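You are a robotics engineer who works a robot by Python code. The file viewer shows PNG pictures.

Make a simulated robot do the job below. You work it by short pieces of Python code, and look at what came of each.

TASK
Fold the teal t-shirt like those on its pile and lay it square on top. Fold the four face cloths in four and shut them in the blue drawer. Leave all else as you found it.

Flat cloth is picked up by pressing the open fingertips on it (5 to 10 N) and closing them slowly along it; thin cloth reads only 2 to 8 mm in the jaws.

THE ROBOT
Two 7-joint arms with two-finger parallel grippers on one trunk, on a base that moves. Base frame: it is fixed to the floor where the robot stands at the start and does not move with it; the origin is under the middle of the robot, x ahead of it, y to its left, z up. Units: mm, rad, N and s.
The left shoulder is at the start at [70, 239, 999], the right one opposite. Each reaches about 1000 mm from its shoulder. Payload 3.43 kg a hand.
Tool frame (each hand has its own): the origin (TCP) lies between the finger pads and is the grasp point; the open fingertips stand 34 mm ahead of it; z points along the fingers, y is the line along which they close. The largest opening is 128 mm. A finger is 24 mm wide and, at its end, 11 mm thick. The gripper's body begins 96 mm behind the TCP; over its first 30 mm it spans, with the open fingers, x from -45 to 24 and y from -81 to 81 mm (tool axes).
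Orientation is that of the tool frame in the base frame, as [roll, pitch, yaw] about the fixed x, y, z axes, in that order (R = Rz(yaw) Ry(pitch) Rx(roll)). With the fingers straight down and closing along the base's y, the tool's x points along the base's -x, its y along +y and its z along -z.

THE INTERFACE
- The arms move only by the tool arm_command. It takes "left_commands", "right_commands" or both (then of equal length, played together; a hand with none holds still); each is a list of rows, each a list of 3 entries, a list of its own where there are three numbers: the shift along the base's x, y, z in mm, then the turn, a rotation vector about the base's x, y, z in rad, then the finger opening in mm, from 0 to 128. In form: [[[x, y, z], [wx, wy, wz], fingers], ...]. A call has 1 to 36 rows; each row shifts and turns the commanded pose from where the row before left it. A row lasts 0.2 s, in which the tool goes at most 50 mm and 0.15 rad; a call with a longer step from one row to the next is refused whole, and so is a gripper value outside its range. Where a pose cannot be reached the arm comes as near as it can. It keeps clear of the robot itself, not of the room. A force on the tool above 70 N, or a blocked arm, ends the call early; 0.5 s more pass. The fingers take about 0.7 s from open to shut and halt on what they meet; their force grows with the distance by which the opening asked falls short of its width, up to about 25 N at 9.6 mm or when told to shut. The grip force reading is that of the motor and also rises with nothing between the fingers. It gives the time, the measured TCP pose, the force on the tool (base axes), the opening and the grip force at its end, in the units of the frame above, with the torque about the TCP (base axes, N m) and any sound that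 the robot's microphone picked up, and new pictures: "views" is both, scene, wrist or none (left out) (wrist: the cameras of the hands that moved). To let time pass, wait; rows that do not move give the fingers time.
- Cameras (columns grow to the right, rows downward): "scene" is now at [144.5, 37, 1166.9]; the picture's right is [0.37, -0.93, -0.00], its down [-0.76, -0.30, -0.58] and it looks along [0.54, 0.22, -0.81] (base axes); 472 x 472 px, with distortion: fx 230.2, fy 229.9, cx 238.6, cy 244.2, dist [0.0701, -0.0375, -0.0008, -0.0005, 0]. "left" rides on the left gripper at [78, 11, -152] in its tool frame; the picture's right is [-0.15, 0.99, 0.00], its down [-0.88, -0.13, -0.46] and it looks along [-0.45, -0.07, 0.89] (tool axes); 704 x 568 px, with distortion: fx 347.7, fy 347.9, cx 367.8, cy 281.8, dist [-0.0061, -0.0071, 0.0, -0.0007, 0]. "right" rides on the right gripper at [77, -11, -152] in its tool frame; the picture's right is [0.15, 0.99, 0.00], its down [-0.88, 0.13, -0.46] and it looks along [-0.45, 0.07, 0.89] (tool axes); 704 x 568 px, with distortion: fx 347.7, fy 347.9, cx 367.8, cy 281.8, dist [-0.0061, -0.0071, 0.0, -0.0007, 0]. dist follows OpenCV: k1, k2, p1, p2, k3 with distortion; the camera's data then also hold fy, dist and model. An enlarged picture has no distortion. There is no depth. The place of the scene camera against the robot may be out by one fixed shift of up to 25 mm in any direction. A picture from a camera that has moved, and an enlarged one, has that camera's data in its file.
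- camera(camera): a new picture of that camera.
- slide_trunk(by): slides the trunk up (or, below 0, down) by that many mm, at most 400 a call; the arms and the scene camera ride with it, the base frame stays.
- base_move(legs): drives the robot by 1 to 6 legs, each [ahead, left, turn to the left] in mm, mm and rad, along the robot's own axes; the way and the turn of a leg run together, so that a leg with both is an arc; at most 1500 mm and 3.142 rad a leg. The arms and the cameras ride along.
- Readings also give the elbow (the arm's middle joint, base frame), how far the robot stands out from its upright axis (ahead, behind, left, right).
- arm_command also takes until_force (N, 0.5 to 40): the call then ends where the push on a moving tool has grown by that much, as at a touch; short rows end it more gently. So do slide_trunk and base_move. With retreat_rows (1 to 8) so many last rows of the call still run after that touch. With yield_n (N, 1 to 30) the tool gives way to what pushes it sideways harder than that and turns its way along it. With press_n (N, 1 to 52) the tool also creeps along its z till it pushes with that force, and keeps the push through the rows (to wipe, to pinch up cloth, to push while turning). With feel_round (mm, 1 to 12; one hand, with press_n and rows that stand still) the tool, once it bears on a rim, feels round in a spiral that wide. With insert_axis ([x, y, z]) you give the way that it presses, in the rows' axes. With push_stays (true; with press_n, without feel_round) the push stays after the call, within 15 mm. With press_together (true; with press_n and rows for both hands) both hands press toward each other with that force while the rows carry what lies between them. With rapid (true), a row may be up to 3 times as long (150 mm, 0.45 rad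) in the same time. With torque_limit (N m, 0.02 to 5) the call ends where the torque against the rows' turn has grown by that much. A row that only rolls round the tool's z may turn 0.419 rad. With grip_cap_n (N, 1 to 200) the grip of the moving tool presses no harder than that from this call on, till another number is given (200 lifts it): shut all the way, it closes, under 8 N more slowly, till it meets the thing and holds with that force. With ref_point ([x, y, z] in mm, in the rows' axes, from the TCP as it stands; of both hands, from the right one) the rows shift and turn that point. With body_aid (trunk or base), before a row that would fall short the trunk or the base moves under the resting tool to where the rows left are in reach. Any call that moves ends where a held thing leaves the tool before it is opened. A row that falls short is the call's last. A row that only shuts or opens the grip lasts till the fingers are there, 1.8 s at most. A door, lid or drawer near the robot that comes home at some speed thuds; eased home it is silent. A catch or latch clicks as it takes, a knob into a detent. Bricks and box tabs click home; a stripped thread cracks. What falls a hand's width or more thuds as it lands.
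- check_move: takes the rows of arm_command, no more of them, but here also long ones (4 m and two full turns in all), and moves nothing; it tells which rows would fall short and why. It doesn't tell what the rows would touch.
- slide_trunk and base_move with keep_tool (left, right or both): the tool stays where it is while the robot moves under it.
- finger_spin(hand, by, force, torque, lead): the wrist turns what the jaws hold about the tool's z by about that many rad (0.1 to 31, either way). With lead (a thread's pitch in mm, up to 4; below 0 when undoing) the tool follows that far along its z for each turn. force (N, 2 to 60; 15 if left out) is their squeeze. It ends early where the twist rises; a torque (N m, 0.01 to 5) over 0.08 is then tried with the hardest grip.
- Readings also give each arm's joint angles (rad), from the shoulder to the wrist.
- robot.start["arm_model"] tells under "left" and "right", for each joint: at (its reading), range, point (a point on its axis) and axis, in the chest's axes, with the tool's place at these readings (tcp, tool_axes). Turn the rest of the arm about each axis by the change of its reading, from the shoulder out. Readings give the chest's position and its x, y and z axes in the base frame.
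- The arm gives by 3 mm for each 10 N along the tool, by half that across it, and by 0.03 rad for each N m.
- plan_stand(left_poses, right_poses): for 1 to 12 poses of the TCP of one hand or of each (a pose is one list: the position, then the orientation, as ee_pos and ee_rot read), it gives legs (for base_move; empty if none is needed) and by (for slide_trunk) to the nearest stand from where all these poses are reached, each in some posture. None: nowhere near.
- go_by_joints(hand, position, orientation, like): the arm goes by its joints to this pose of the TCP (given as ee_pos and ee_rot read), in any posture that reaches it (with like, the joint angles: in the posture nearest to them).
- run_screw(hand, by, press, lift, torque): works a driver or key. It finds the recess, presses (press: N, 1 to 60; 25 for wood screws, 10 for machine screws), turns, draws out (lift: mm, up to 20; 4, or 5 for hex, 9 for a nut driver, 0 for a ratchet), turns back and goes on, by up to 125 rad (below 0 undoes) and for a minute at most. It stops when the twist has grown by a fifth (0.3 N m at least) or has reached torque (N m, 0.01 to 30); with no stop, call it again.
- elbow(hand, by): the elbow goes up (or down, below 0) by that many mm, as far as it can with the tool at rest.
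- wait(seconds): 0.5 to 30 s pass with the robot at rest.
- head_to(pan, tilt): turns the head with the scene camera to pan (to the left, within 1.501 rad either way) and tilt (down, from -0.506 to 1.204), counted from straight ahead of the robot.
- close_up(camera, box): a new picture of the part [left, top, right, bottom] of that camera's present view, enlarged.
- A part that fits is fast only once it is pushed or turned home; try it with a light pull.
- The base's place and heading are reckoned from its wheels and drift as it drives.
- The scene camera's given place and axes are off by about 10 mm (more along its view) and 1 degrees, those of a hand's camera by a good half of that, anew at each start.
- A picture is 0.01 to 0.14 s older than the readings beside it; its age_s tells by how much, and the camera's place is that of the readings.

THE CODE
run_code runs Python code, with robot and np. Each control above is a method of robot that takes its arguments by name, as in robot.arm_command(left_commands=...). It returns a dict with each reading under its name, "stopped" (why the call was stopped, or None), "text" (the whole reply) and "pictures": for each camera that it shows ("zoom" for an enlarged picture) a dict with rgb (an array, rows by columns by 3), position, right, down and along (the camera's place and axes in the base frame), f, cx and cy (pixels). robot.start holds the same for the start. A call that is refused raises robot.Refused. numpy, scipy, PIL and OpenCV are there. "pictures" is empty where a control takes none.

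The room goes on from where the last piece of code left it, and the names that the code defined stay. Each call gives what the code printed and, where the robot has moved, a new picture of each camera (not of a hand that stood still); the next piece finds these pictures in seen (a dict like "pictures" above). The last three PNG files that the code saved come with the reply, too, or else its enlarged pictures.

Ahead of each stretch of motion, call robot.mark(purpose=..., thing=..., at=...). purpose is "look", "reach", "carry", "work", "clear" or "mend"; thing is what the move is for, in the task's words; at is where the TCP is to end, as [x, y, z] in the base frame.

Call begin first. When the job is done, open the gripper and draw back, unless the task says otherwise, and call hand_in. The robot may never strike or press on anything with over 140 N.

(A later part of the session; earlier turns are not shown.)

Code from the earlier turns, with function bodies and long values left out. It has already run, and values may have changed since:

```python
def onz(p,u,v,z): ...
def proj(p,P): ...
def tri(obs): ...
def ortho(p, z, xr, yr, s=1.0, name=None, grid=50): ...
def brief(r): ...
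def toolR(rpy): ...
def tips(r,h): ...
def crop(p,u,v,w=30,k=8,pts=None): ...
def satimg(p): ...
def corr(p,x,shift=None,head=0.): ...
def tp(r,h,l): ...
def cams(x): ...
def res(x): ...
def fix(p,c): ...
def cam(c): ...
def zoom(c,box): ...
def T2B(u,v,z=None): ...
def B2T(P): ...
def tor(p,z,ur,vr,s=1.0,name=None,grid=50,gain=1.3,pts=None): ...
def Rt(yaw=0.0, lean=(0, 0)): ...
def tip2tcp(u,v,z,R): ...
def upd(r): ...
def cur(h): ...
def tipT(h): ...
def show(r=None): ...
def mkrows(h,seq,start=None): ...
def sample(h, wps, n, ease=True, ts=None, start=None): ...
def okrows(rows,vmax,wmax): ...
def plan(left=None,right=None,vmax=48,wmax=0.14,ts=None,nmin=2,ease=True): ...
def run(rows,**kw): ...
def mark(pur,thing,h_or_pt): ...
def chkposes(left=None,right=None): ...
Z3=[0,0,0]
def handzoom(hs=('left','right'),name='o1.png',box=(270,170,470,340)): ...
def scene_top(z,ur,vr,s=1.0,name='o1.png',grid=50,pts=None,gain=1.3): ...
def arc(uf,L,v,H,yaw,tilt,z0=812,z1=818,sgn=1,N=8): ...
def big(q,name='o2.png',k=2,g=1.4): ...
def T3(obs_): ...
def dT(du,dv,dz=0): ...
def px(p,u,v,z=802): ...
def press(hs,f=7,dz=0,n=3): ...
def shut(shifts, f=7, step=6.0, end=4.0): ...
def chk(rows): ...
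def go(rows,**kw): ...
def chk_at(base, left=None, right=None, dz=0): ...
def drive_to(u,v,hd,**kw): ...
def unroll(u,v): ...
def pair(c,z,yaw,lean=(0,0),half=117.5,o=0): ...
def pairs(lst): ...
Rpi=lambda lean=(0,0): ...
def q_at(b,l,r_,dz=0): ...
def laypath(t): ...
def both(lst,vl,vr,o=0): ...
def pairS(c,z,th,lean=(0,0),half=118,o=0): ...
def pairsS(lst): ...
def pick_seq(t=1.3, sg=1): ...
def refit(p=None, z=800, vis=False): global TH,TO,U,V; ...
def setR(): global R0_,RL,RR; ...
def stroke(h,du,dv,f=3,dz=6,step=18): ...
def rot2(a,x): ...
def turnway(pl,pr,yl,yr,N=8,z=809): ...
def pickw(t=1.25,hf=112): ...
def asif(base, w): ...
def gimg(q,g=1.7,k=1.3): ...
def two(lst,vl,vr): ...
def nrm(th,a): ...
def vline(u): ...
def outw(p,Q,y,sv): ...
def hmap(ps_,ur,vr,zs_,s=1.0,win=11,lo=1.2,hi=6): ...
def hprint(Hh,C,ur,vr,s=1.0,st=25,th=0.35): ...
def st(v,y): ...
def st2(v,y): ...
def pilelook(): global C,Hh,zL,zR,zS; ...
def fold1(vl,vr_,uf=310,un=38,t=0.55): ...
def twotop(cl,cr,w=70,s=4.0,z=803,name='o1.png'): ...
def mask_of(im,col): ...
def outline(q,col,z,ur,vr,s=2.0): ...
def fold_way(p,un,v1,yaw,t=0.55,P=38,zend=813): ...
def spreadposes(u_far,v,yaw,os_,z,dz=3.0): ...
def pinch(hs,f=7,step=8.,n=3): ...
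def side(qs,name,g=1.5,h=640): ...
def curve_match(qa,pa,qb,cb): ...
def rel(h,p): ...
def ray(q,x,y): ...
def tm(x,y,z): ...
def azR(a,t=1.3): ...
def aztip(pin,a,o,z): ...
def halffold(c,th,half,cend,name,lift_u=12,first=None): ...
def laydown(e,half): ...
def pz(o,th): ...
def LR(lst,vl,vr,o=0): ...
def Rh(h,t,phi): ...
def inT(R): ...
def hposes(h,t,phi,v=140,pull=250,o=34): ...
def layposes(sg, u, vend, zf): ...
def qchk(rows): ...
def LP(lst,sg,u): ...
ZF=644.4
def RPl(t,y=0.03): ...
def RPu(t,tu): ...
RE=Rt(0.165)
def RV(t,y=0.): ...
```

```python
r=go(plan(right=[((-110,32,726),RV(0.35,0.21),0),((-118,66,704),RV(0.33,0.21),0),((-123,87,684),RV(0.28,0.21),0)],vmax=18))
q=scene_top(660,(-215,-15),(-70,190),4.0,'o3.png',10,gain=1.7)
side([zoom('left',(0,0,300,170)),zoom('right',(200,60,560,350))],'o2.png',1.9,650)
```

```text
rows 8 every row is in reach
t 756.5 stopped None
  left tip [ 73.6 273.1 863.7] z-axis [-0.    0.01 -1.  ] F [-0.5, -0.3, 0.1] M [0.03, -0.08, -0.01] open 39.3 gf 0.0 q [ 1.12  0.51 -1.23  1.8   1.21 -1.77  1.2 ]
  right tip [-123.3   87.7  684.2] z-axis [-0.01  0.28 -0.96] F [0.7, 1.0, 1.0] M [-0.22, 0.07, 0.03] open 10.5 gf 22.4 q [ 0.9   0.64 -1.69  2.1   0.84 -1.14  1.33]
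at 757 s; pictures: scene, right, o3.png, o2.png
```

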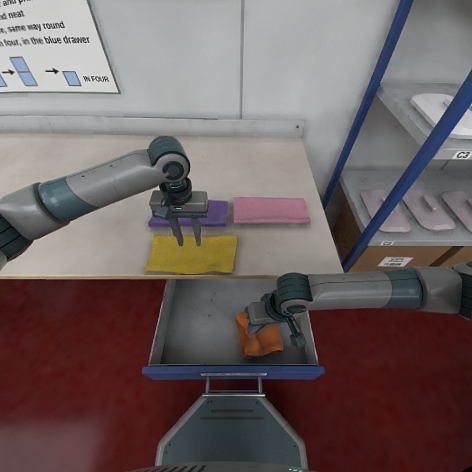

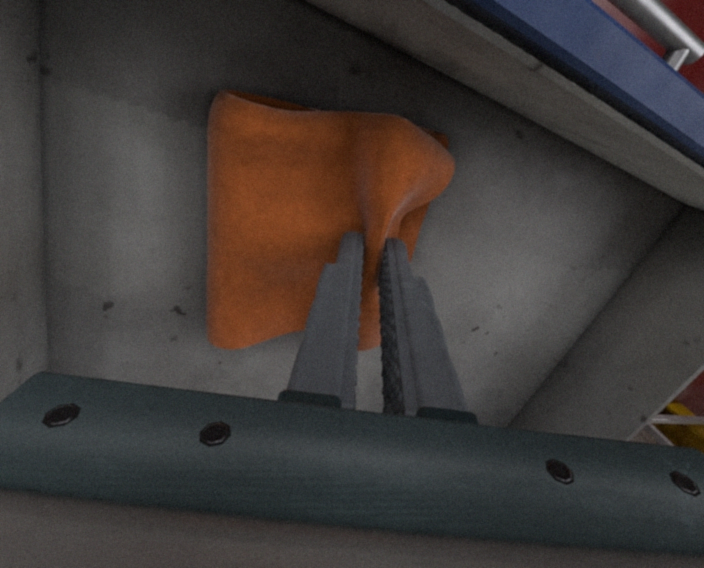

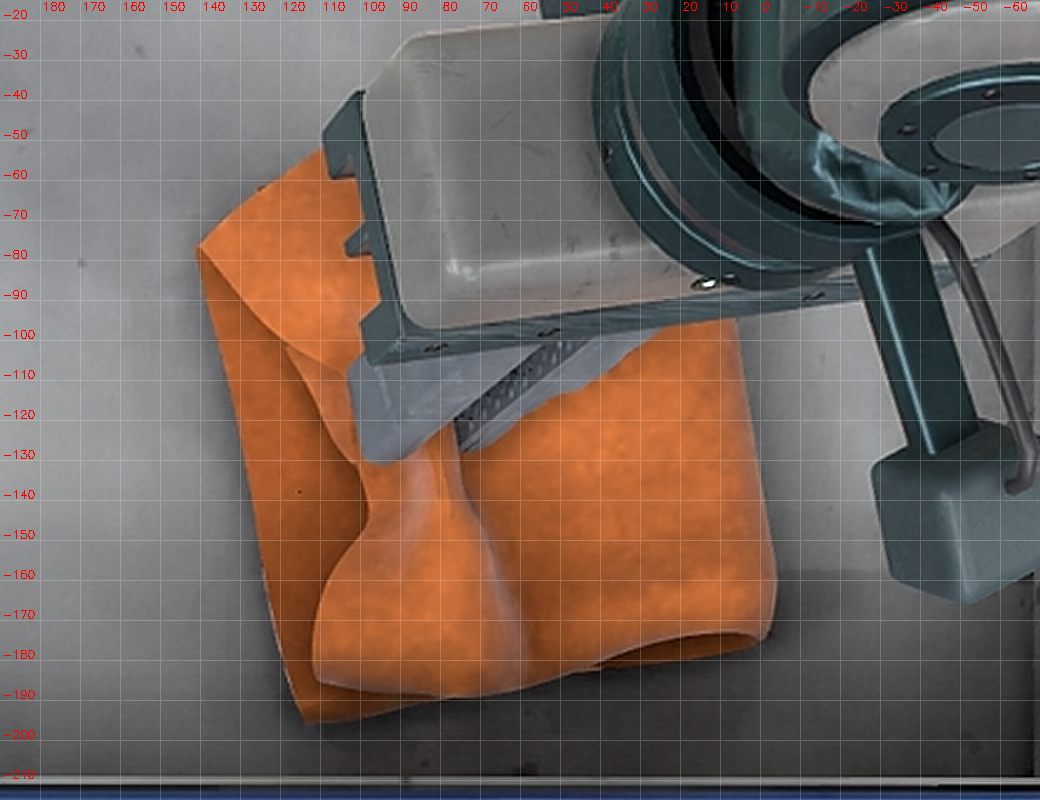

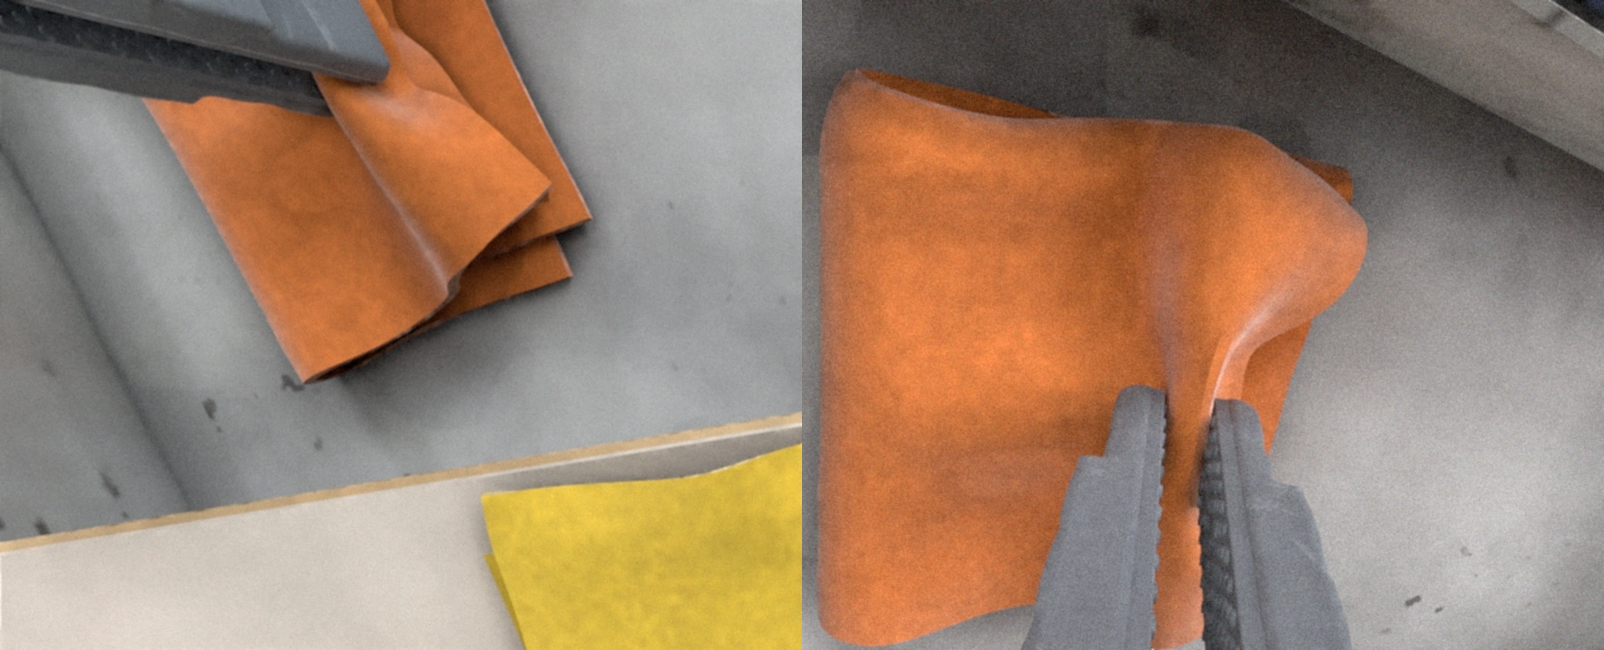

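```python
r=go(plan(right=[((-123,87,674),RV(0.2,0.21),0)],vmax=18))
mark('clear','orange face cloth',(-123,90,715))
r=go({'right':[[dT(0,1,0),Z3,24],[dT(0,2,0),Z3,38],[dT(0,1,6),Z3,48],[dT(0,0,32),Z3,48]]})
q=scene_top(660,(-215,-15),(-70,190),4.0,'o3.png',10,gain=1.7)
side([zoom('left',(0,0,300,170)),zoom('right',(200,60,560,350))],'o2.png',1.9,650)
```

```text
rows 2 every row is in reach
t 757.4 stopped None
  left tip [ 73.6 273.2 863.7] z-axis [-0.    0.01 -1.  ] F [0.1, 0.1, -0.2] M [-0.02, 0.01, -0.01] open 39.3 gf 0.1 q [ 1.12  0.51 -1.23  1.8   1.21 -1.77  1.2 ]
  right tip [-122.6   86.8  674.5] z-axis [ 0.    0.2  -0.98] F [0.6, 1.2, 0.9] M [-0.21, 0.11, 0.02] open 10.5 gf 22.1 q [ 0.9   0.58 -1.7   2.08  0.83 -1.23  1.38]
rows 4 every row is in reach
t 758.8 stopped None
  left tip [ 73.6 273.2 863.6] z-axis [-0.    0.01 -1.  ] F [-0.1, -0.3, 0.1] M [0.04, -0.04, 0.0] open 39.3 gf 0.0 q [ 1.12  0.51 -1.23  1.8   1.21 -1.77  1.2 ]
  right tip [-123.2   90.6  711.6] z-axis [-0.    0.2  -0.98] F [0.0, 0.8, 0.1] M [-0.15, -0.01, -0.02] open 47.5 gf 0.1 q [ 0.96  0.58 -1.69  2.15  0.88 -1.3   1.42]
at 759 s; pictures: scene, right, o3.png, o2.png
```

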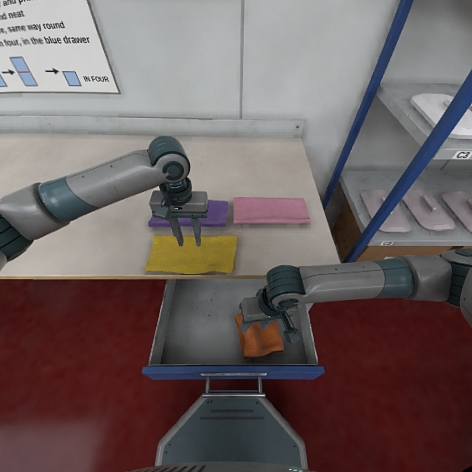

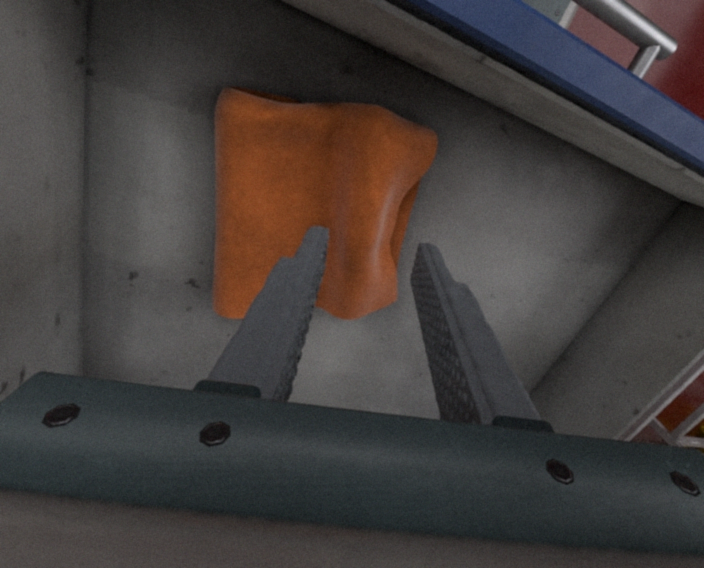

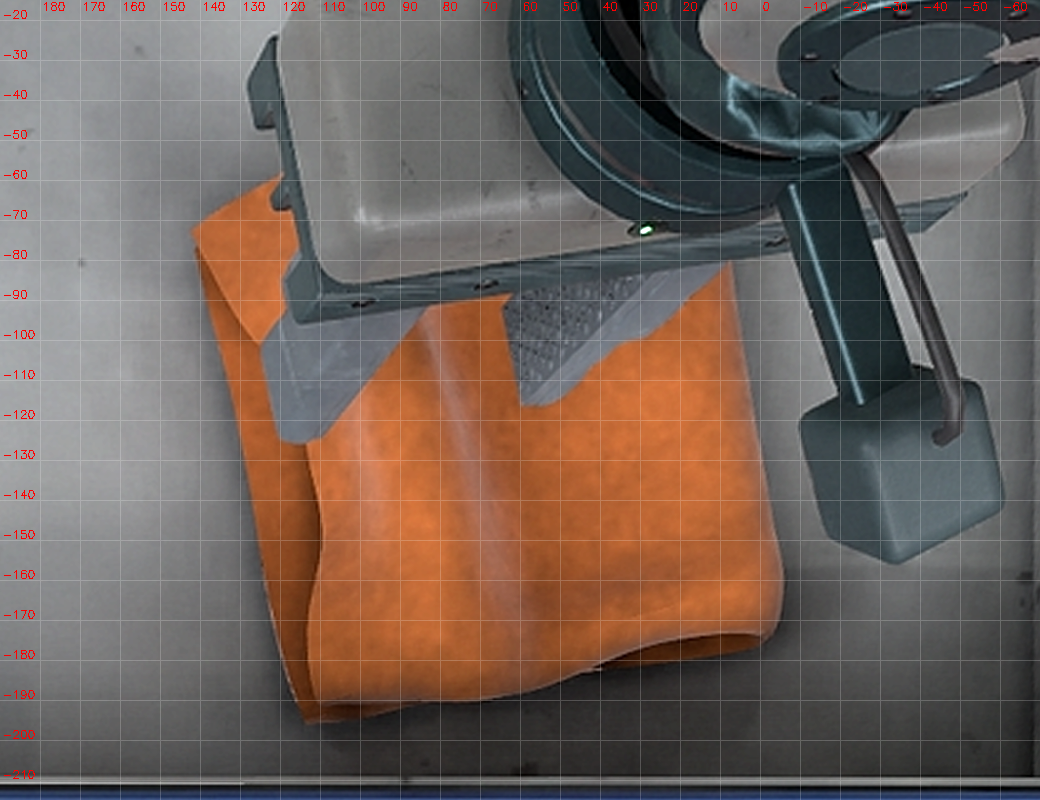

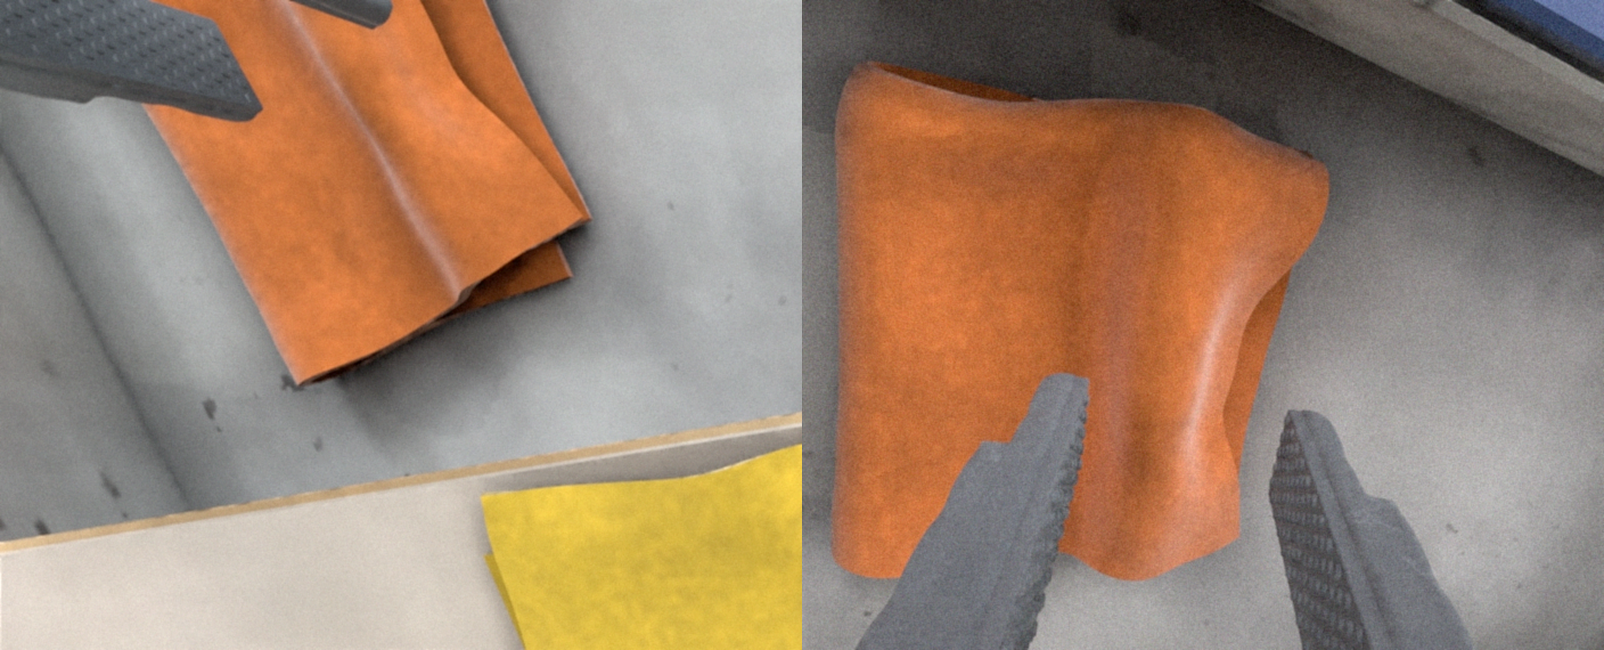

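```python
def smooth(h,P,a,oend,dz=4.0,f=3.5,z0=664):
    # one finger pins at P, the other sweeps along the unit vector a
    P=np.array(P,float);a=np.array(a,float);yaw=np.arctan2(-a[0],a[1])
    if abs(yaw)>np.pi/2: yaw-=np.sign(yaw)*np.pi
    Rr=lambda o:Rt(yaw,tuple(a*min(dz/(o+11),0.2)))
    c0=P+a*4
    r=go(plan(**{h:[((c0[0],c0[1],z0+25),Rr(8),8),((c0[0],c0[1],z0),Rr(8),8)]},vmax=28))
    if r['stopped']: return r
    r=press([h],f+1)
    z=tipT(h)[2];print('pin z',z)
    seq=[]
    for o in np.linspace(8,oend,8)[1:]:
        c=P+a*o/2;seq.append((tip2tcp(c[0],c[1],z,Rr(o)),Rr(o),o))
    return go({h:mkrows(h,seq)})
mark('work','orange face cloth: smooth it',(-120,70,661))
r=smooth('right',(-118,52),(-0.2,0.98),74)
side([zoom('left',(0,0,300,170)),zoom('right',(200,60,560,350))],'o2.png',1.9,650)
```

```text
rows 3 every row is in reach
t 760.0 stopped None
  left tip [ 73.5 273.  863.8] z-axis [-0.    0.01 -1.  ] F [-0.8, -0.1, 0.2] M [0.0, -0.14, -0.02] open 39.3 gf 0.0 q [ 1.12  0.51 -1.23  1.8   1.2  -1.77  1.2 ]
  right tip [-118.4   56.1  664.3] z-axis [-0.04  0.19 -0.98] F [0.4, 1.1, 1.9] M [-0.23, 0.05, 0.02] open 6.9 gf 0.0 q [ 0.92  0.64 -1.72  2.04  0.89 -1.18  1.3 ]
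t 761.2 stopped None
  left tip [ 73.6 273.  863.7] z-axis [-0.    0.01 -1.  ] F [-0.6, 0.3, 0.4] M [-0.06, -0.09, 0.0] open 39.3 gf 0.0 q [ 1.12  0.51 -1.23  1.8   1.2  -1.77  1.2 ]
  right tip [-118.8   56.5  663.2] z-axis [-0.04  0.19 -0.98] F [0.8, 0.9, 2.4] M [-0.24, 0.02, 0.02] open 6.9 gf 0.1 q [ 0.92  0.64 -1.72  2.04  0.89 -1.18  1.3 ]
pin z 663.2352907269229
rows 7 every row is in reach
t 763.1 stopped None
  left tip [ 73.6 273.3 863.7] z-axis [-0.    0.01 -1.  ] F [-0.5, -0.2, 0.2] M [0.02, -0.09, -0.01] open 39.3 gf 0.0 q [ 1.12  0.51 -1.23  1.8   1.2  -1.77  1.2 ]
  right tip [-124.9   88.2  662.1] z-axis [-0.01  0.05 -1.  ] F [0.7, -0.5, 2.3] M [-0.08, 0.0, -0.02] open 74.3 gf 0.1 q [ 0.92  0.48 -1.74  2.02  0.84 -1.39  1.44]
at 763 s; pictures: scene, right, o2.png
```

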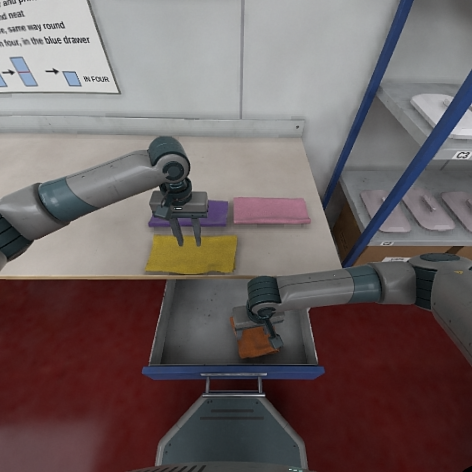

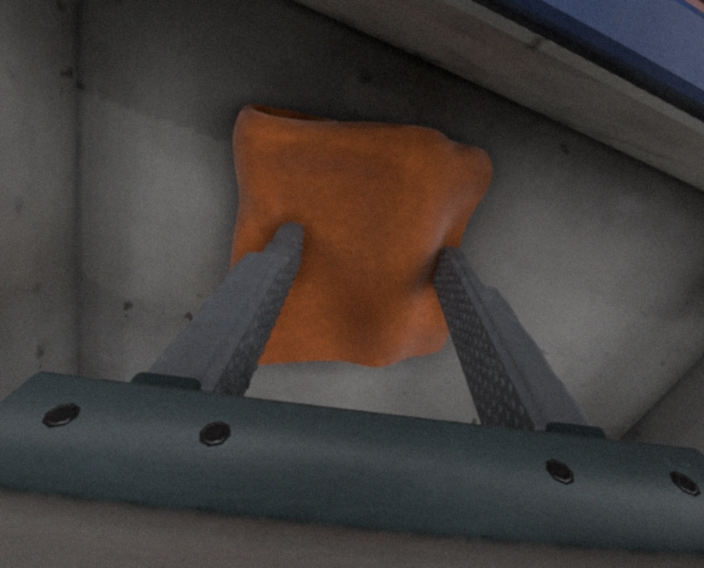

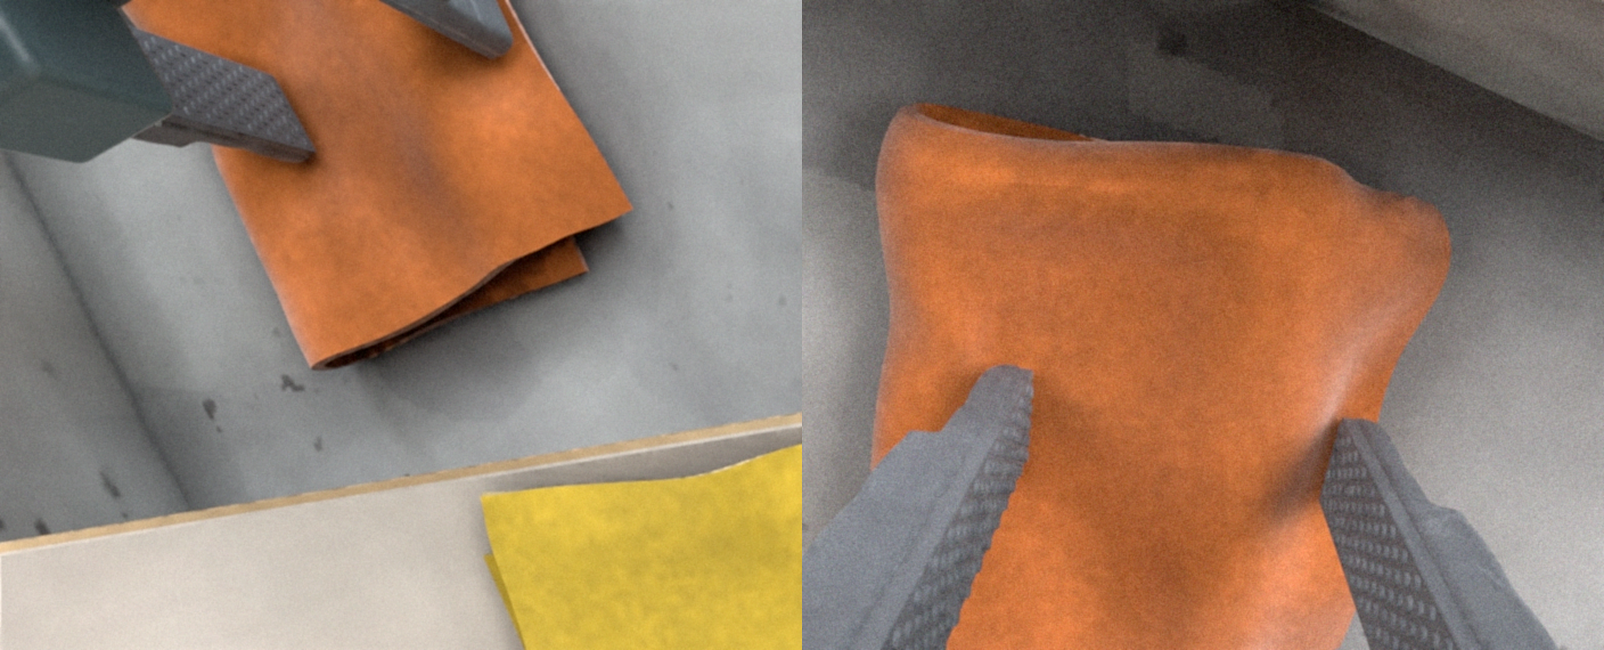

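```python
mark('carry','orange face cloth: to the back of the drawer',(0,60,667))
t0=tipT('right')
W=[((t0[0]+3,t0[1],t0[2]-0.5),Rt(0.19,(0.02,0)),74),((-62,74,t0[2]+2),Rt(0.08,(0.28,0)),74),((2,58,t0[2]+4.5),Rt(0,(0.55,0)),74)]
rows=plan(right=W,vmax=22,ts=[1,5,9])
r=go(rows,press_n=4)
q=scene_top(660,(-215,100),(-70,190),3.0,'o3.png',25,gain=1.7)
side([cam('right')],'o2.png',1.9,650)
```

```text
rows 9 every row is in reach
t 765.5 stopped None
  left tip [ 73.5 273.2 863.8] z-axis [-0.    0.01 -1.  ] F [-0.7, 0.2, 0.0] M [-0.04, -0.12, -0.02] open 39.3 gf 0.3 q [ 1.12  0.51 -1.23  1.8   1.2  -1.77  1.2 ]
  right tip [  2.   58.5 665.1] z-axis [ 0.52 -0.   -0.85] F [-2.2, 0.5, 0.5] M [-0.13, -0.3, -0.16] open 74.3 gf 0.1 q [ 0.84  0.51 -1.74  1.98  0.2  -1.44  1.7 ]
at 765 s; pictures: scene, right, o3.png, o2.png
```

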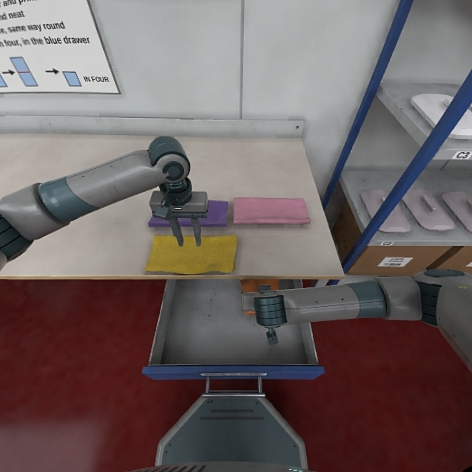

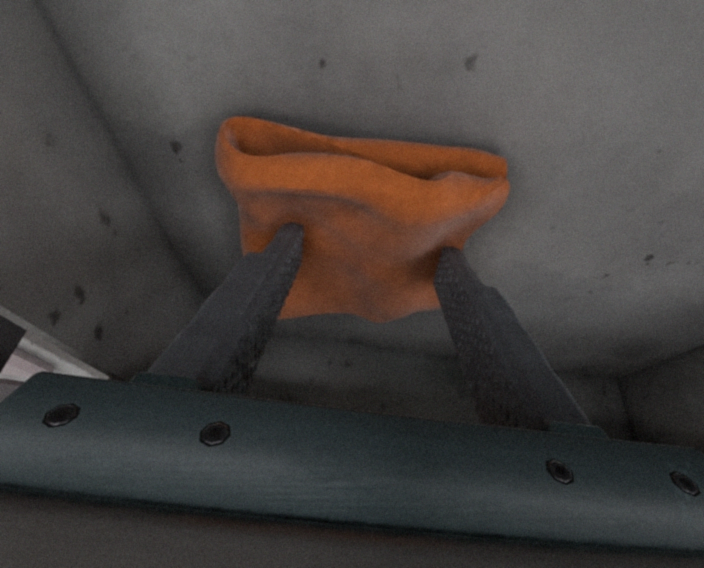

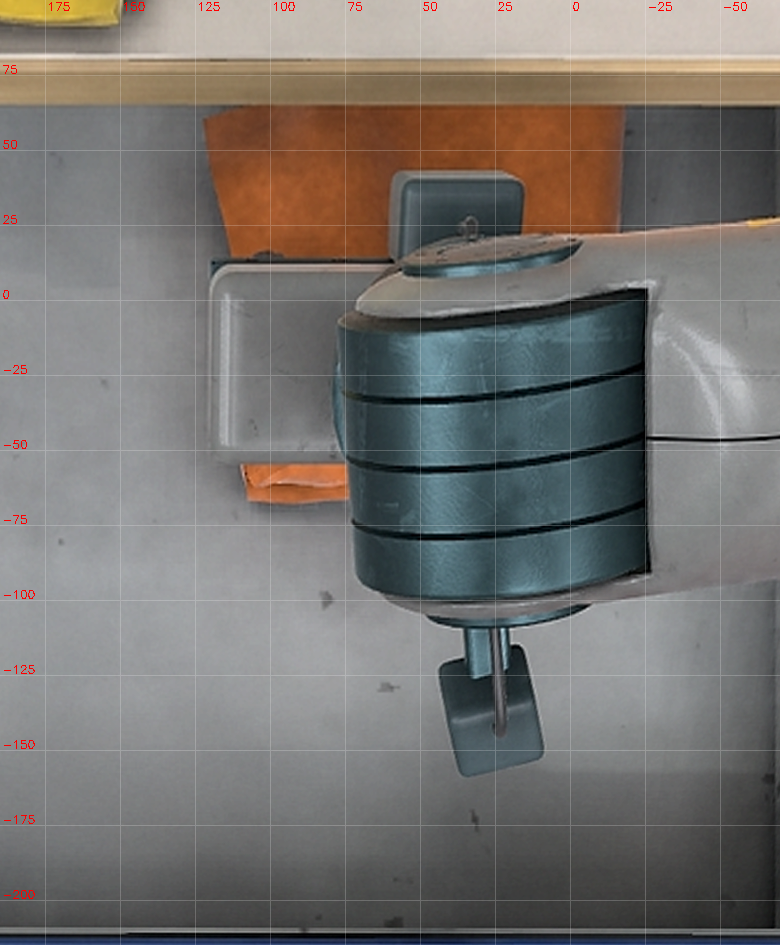

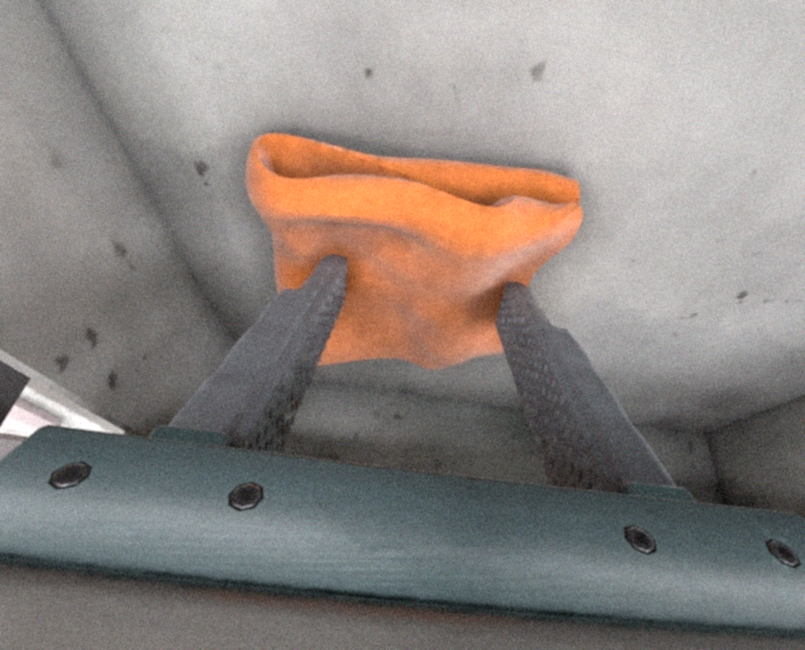

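```python
mark('clear','orange face cloth',(-55,58,760))
r=go(plan(right=[((-14,58,692),Rt(0,(0.55,0)),70),((-58,56,765),Rt(0,(0.48,0)),60)],vmax=35))
zr=zoom('right',(220,80,540,340));big(zr,'o1.png',1.8,2.0)
print(px(cam('right'),626,378,ZF))
```

```text
rows 4 every row is in reach
t 766.8 stopped None
  left tip [ 73.6 273.2 863.7] z-axis [-0.    0.01 -1.  ] F [-0.6, 0.1, 0.2] M [-0.02, -0.1, -0.01] open 39.3 gf 0.0 q [ 1.12  0.51 -1.23  1.8   1.2  -1.76  1.2 ]
  right tip [-57.4  55.5 764.8] z-axis [ 0.47  0.01 -0.88] F [-0.7, 0.3, -0.8] M [-0.05, -0.13, -0.09] open 60.3 gf 0.0 q [ 0.91  0.54 -1.69  2.32  0.36 -1.72  1.73]
[311.9 547.5 644.4]
at 767 s; pictures: scene, right, o1.png
```

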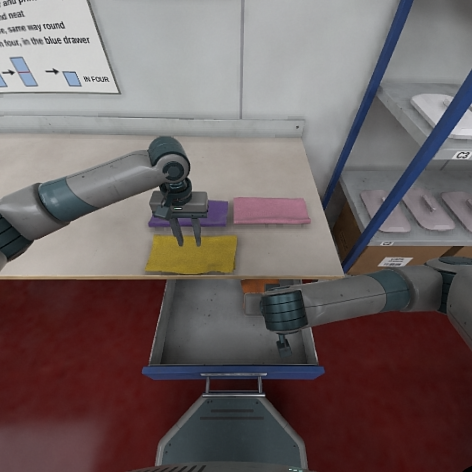

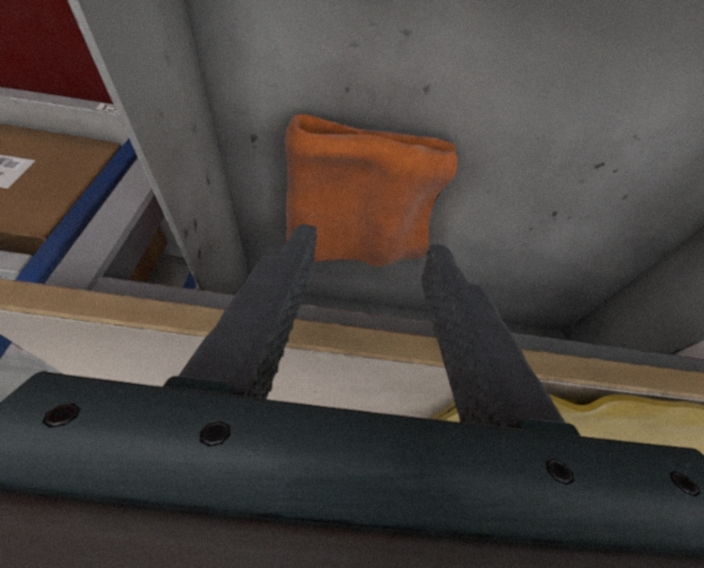

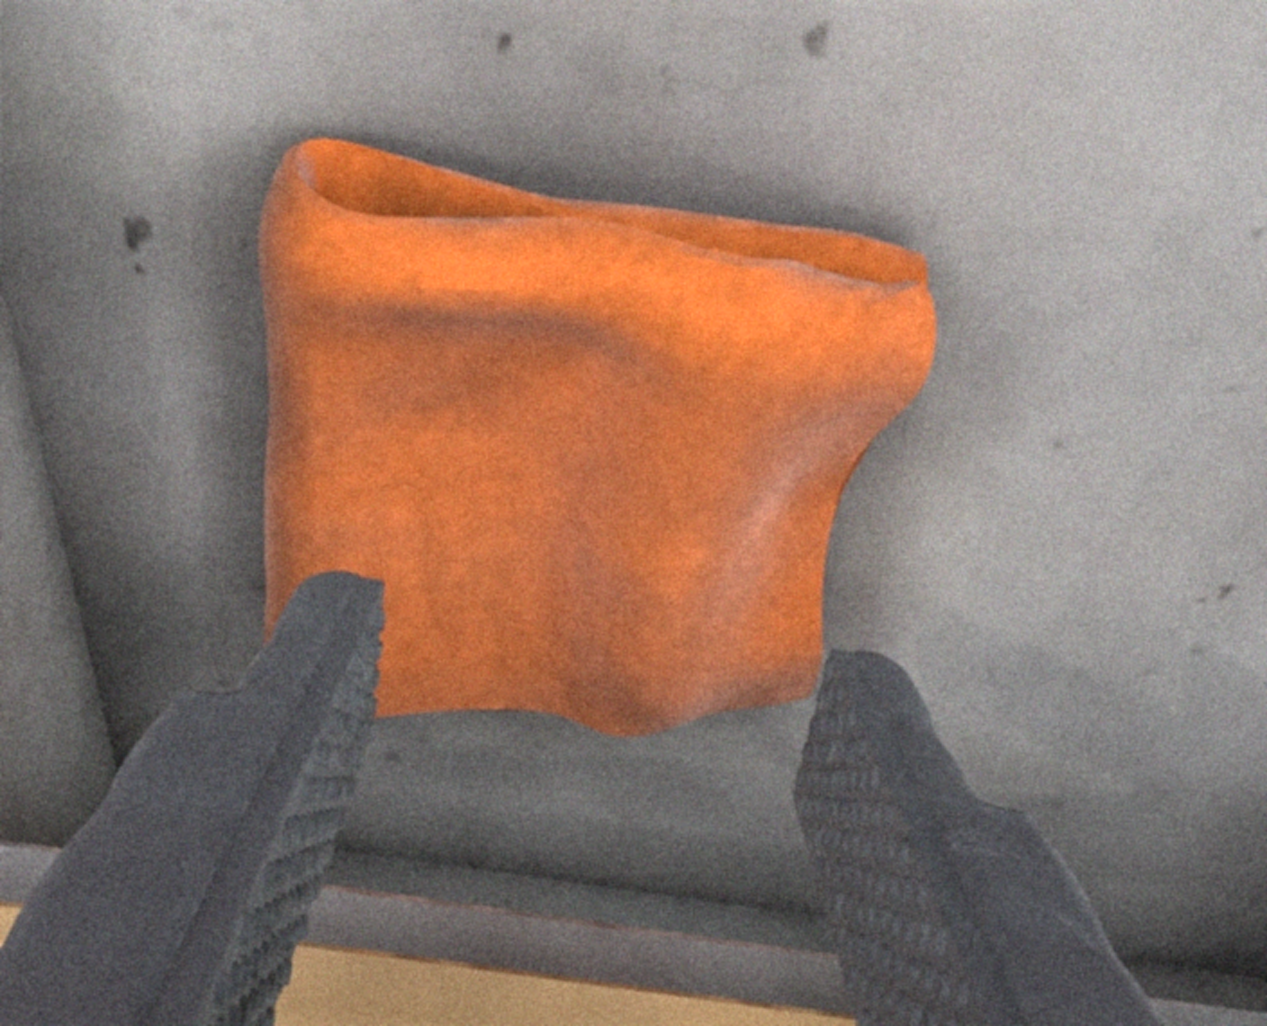

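```python
mark('reach','yellow face cloth',(82,258,807))
rows=plan(right=[((-62,50,850),Rt(0,(0.25,0)),52),((60,35,885),Rt(0,(0.1,0)),46),((268,20,875),Rt(0),46)],left=[((77,266,858),Rt(0),44),((82,258,838),Rt(0),46),((82,258,811),Rt(0),46)],vmax=42,ts=[1,2.4,4.5])
r=go(rows)
if not r['stopped']:
    r=pinch(['left'],8)
handzoom(('left',),'o1.png',(200,60,560,350))
q=scene_top(660,(-215,100),(-70,360),2.5,'o3.png',25,gain=1.7)
```

```text
rows 16 every row is in reach
t 770.6 stopped None
  left tip [ 81.9 257.6 810.9] z-axis [ 0. -0. -1.] F [-0.7, -0.4, -0.1] M [0.06, -0.14, 0.0] open 45.4 gf 0.0 q [ 1.06  0.46 -1.26  1.72  1.12 -1.69  1.16]
  right tip [268.2  20.6 874.7] z-axis [-0.   -0.01 -1.  ] F [0.0, 0.1, 0.6] M [-0.04, -0.04, -0.04] open 46.2 gf 0.1 q [ 1.34  0.23 -1.32  0.91  1.27 -1.58  0.65]
t 771.6 stopped None
  left tip [ 82.1 257.6 806.5] z-axis [ 0. -0. -1.] F [-0.6, -0.3, 7.7] M [0.05, 0.11, -0.01] open 45.1 gf 0.0 q [ 1.05  0.46 -1.26  1.71  1.12 -1.68  1.15]
  right tip [268.   20.4 874.8] z-axis [ 0.   -0.01 -1.  ] F [0.4, 0.2, 0.1] M [-0.06, 0.04, -0.05] open 46.2 gf 0.0 q [ 1.34  0.23 -1.32  0.91  1.27 -1.58  0.65]
t 774.5 stopped None
  left tip [ 82.5 257.7 807.5] z-axis [ 0. -0. -1.] F [-1.0, 0.4, 7.5] M [0.03, -0.09, -0.01] open 8.4 gf 23.3 q [ 1.05  0.46 -1.26  1.71  1.12 -1.68  1.15]
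  right tip [268.3  20.8 874.9] z-axis [-0.   -0.01 -1.  ] F [-0.2, 0.1, 0.2] M [-0.04, -0.06, -0.04] open 46.2 gf 0.1 q [ 1.34  0.23 -1.32  0.91  1.27 -1.58  0.65]
at 775 s; pictures: scene, right, left, o1.png, o3.png
```

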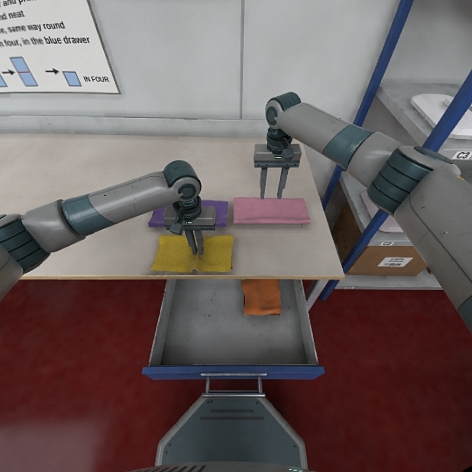

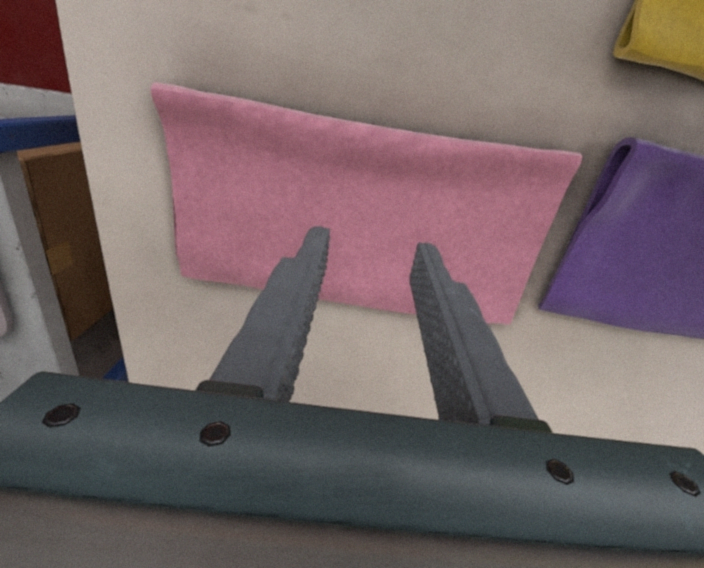

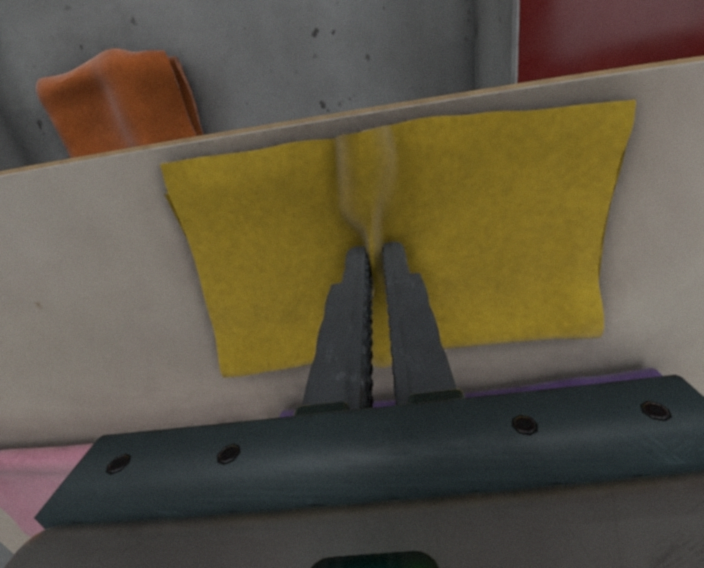

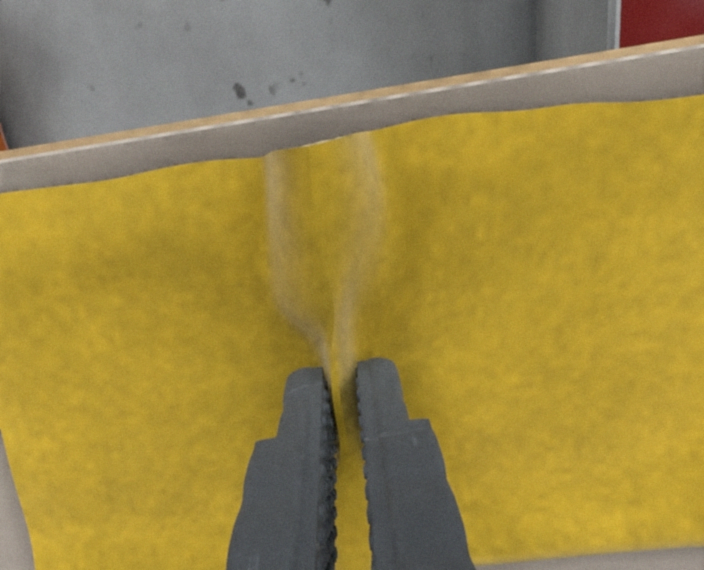

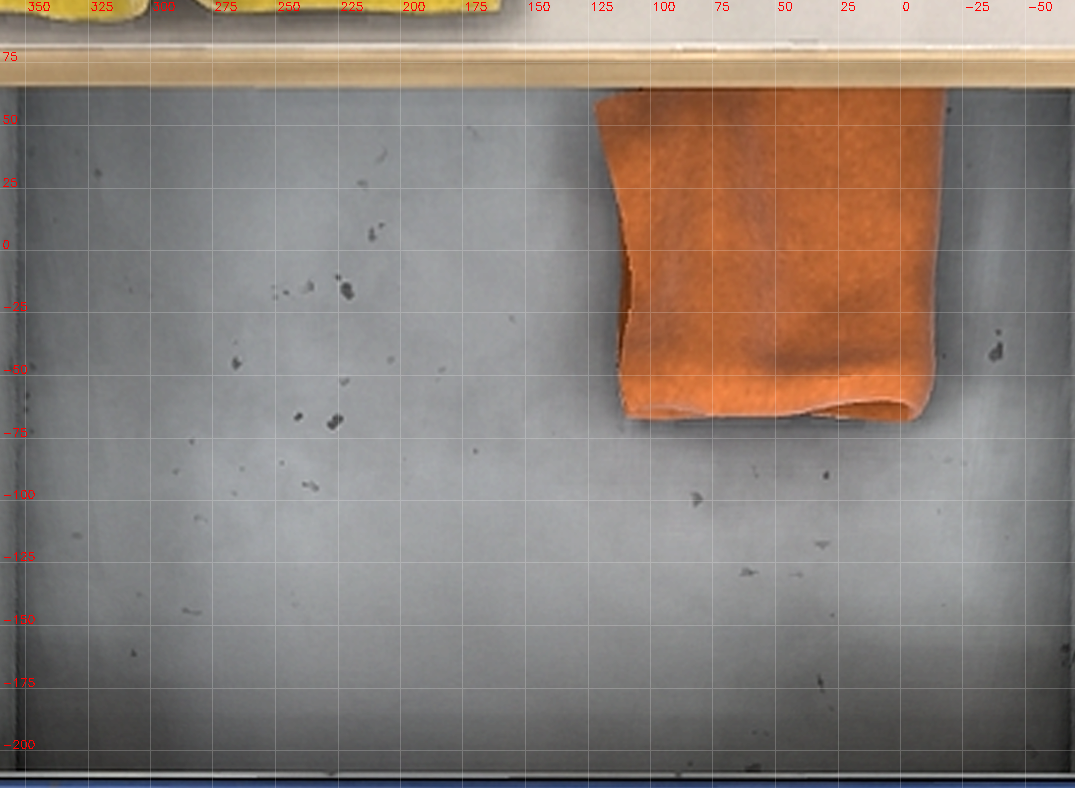

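```python
UY=-140.
mark('work','yellow face cloth: fold in four and lay in the blue drawer',(UY,260,ZF+20))
rows=plan(left=[((82,257,870),Rt(0),0),((55,248,955),Rt(0),0),((-30,205,958),Rt(0),0),((-118,145,920),Rt(0),0),((UY,105,815),Rt(0),0)],vmax=32)
r=go(rows)
zs=zoom('scene',(205,250,315,360));big(zs,'o2.png',2,1.5)
pl=cam('left');big(pl,'o1.png',1.5,1.8)
```

```text
rows 21 every row is in reach
t 779.3 stopped None
  left tip [-139.9  105.   811.7] z-axis [-0.  0. -1.] F [-0.9, 0.5, -0.1] M [-0.15, -0.17, -0.01] open 8.2 gf 22.4 q [ 1.16  0.16 -1.66  2.12  1.14 -1.66  1.96]
  right tip [268.6  20.2 874.6] z-axis [-0.   -0.01 -1.  ] F [-0.2, 0.0, 0.0] M [-0.01, -0.1, -0.04] open 46.2 gf 0.0 q [ 1.34  0.23 -1.32  0.91  1.27 -1.58  0.65]
at 780 s; pictures: scene, left, o2.png, o1.png
```

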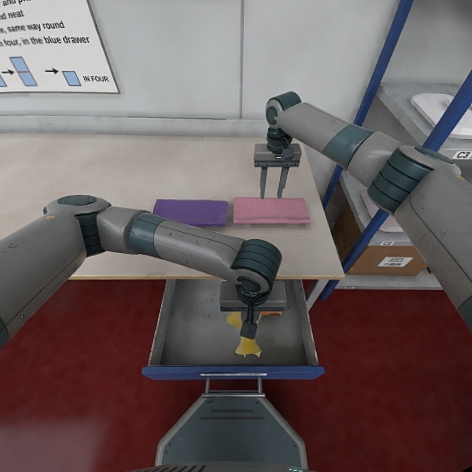

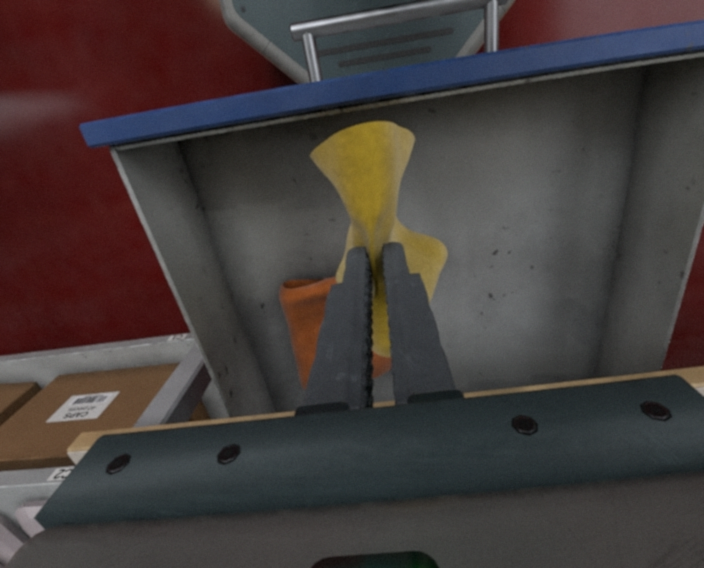

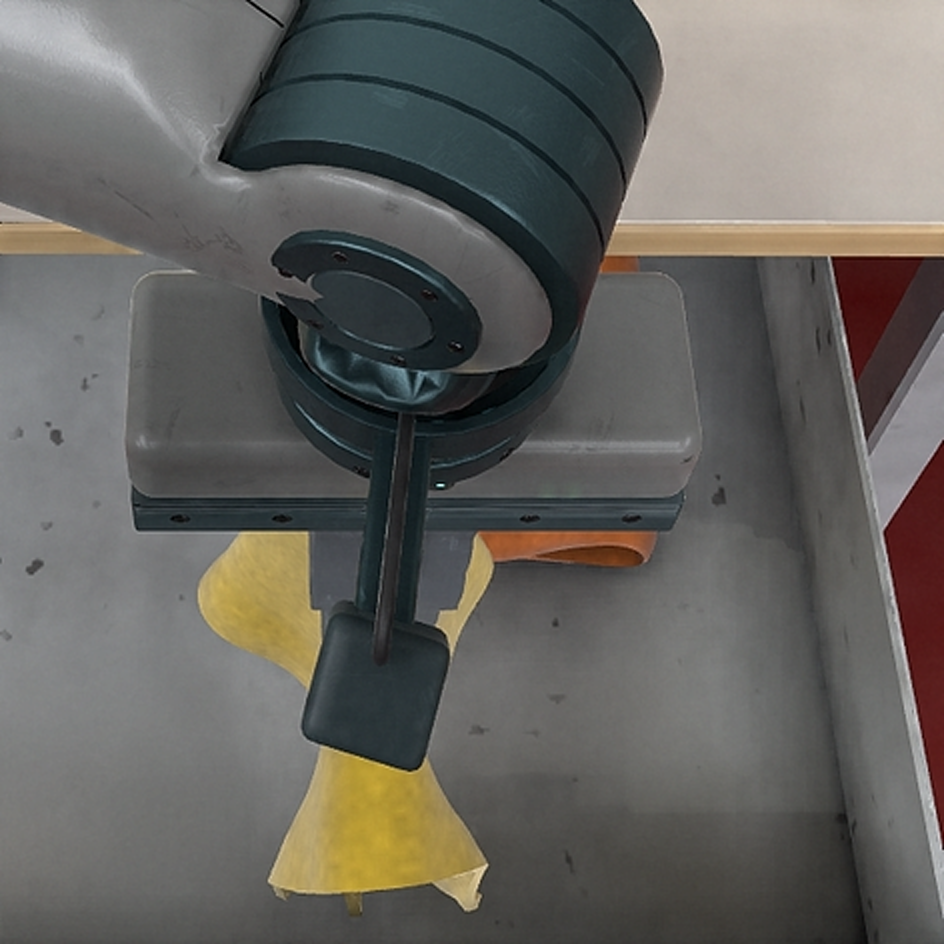

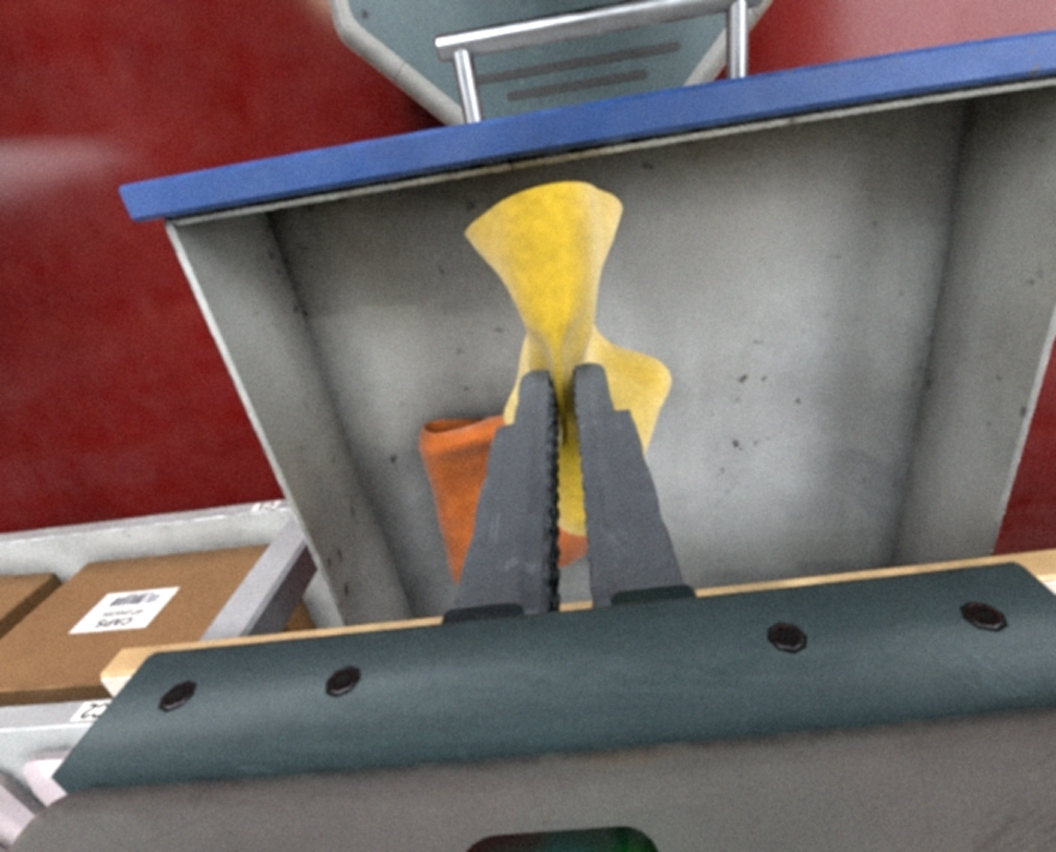

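```python
r=go(plan(left=LP([(112,803,0.35),(120,795,0.7)],-1,UY),vmax=22))
zs=zoom('scene',(190,255,300,365));big(zs,'o2.png',2,1.5)
pl=cam('left');big(pl,'o1.png',1.5,1.8)
```

```text
rows 6 every row is in reach
t 781.8 stopped None
  left tip [-140.2  120.9  796.1] z-axis [ 0.   -0.64 -0.77] F [-0.5, -0.2, 2.0] M [0.33, 0.0, 0.08] open 7.1 gf 20.5 q [ 0.88  0.67 -1.57  2.28  0.85 -0.9   1.6 ]
  right tip [268.6  20.9 874.5] z-axis [-0.   -0.01 -1.  ] F [-0.2, -0.2, 0.5] M [0.02, -0.07, -0.04] open 46.2 gf 0.0 q [ 1.34  0.23 -1.32  0.91  1.27 -1.58  0.65]
at 782 s; pictures: scene, left, o2.png, o1.png
```

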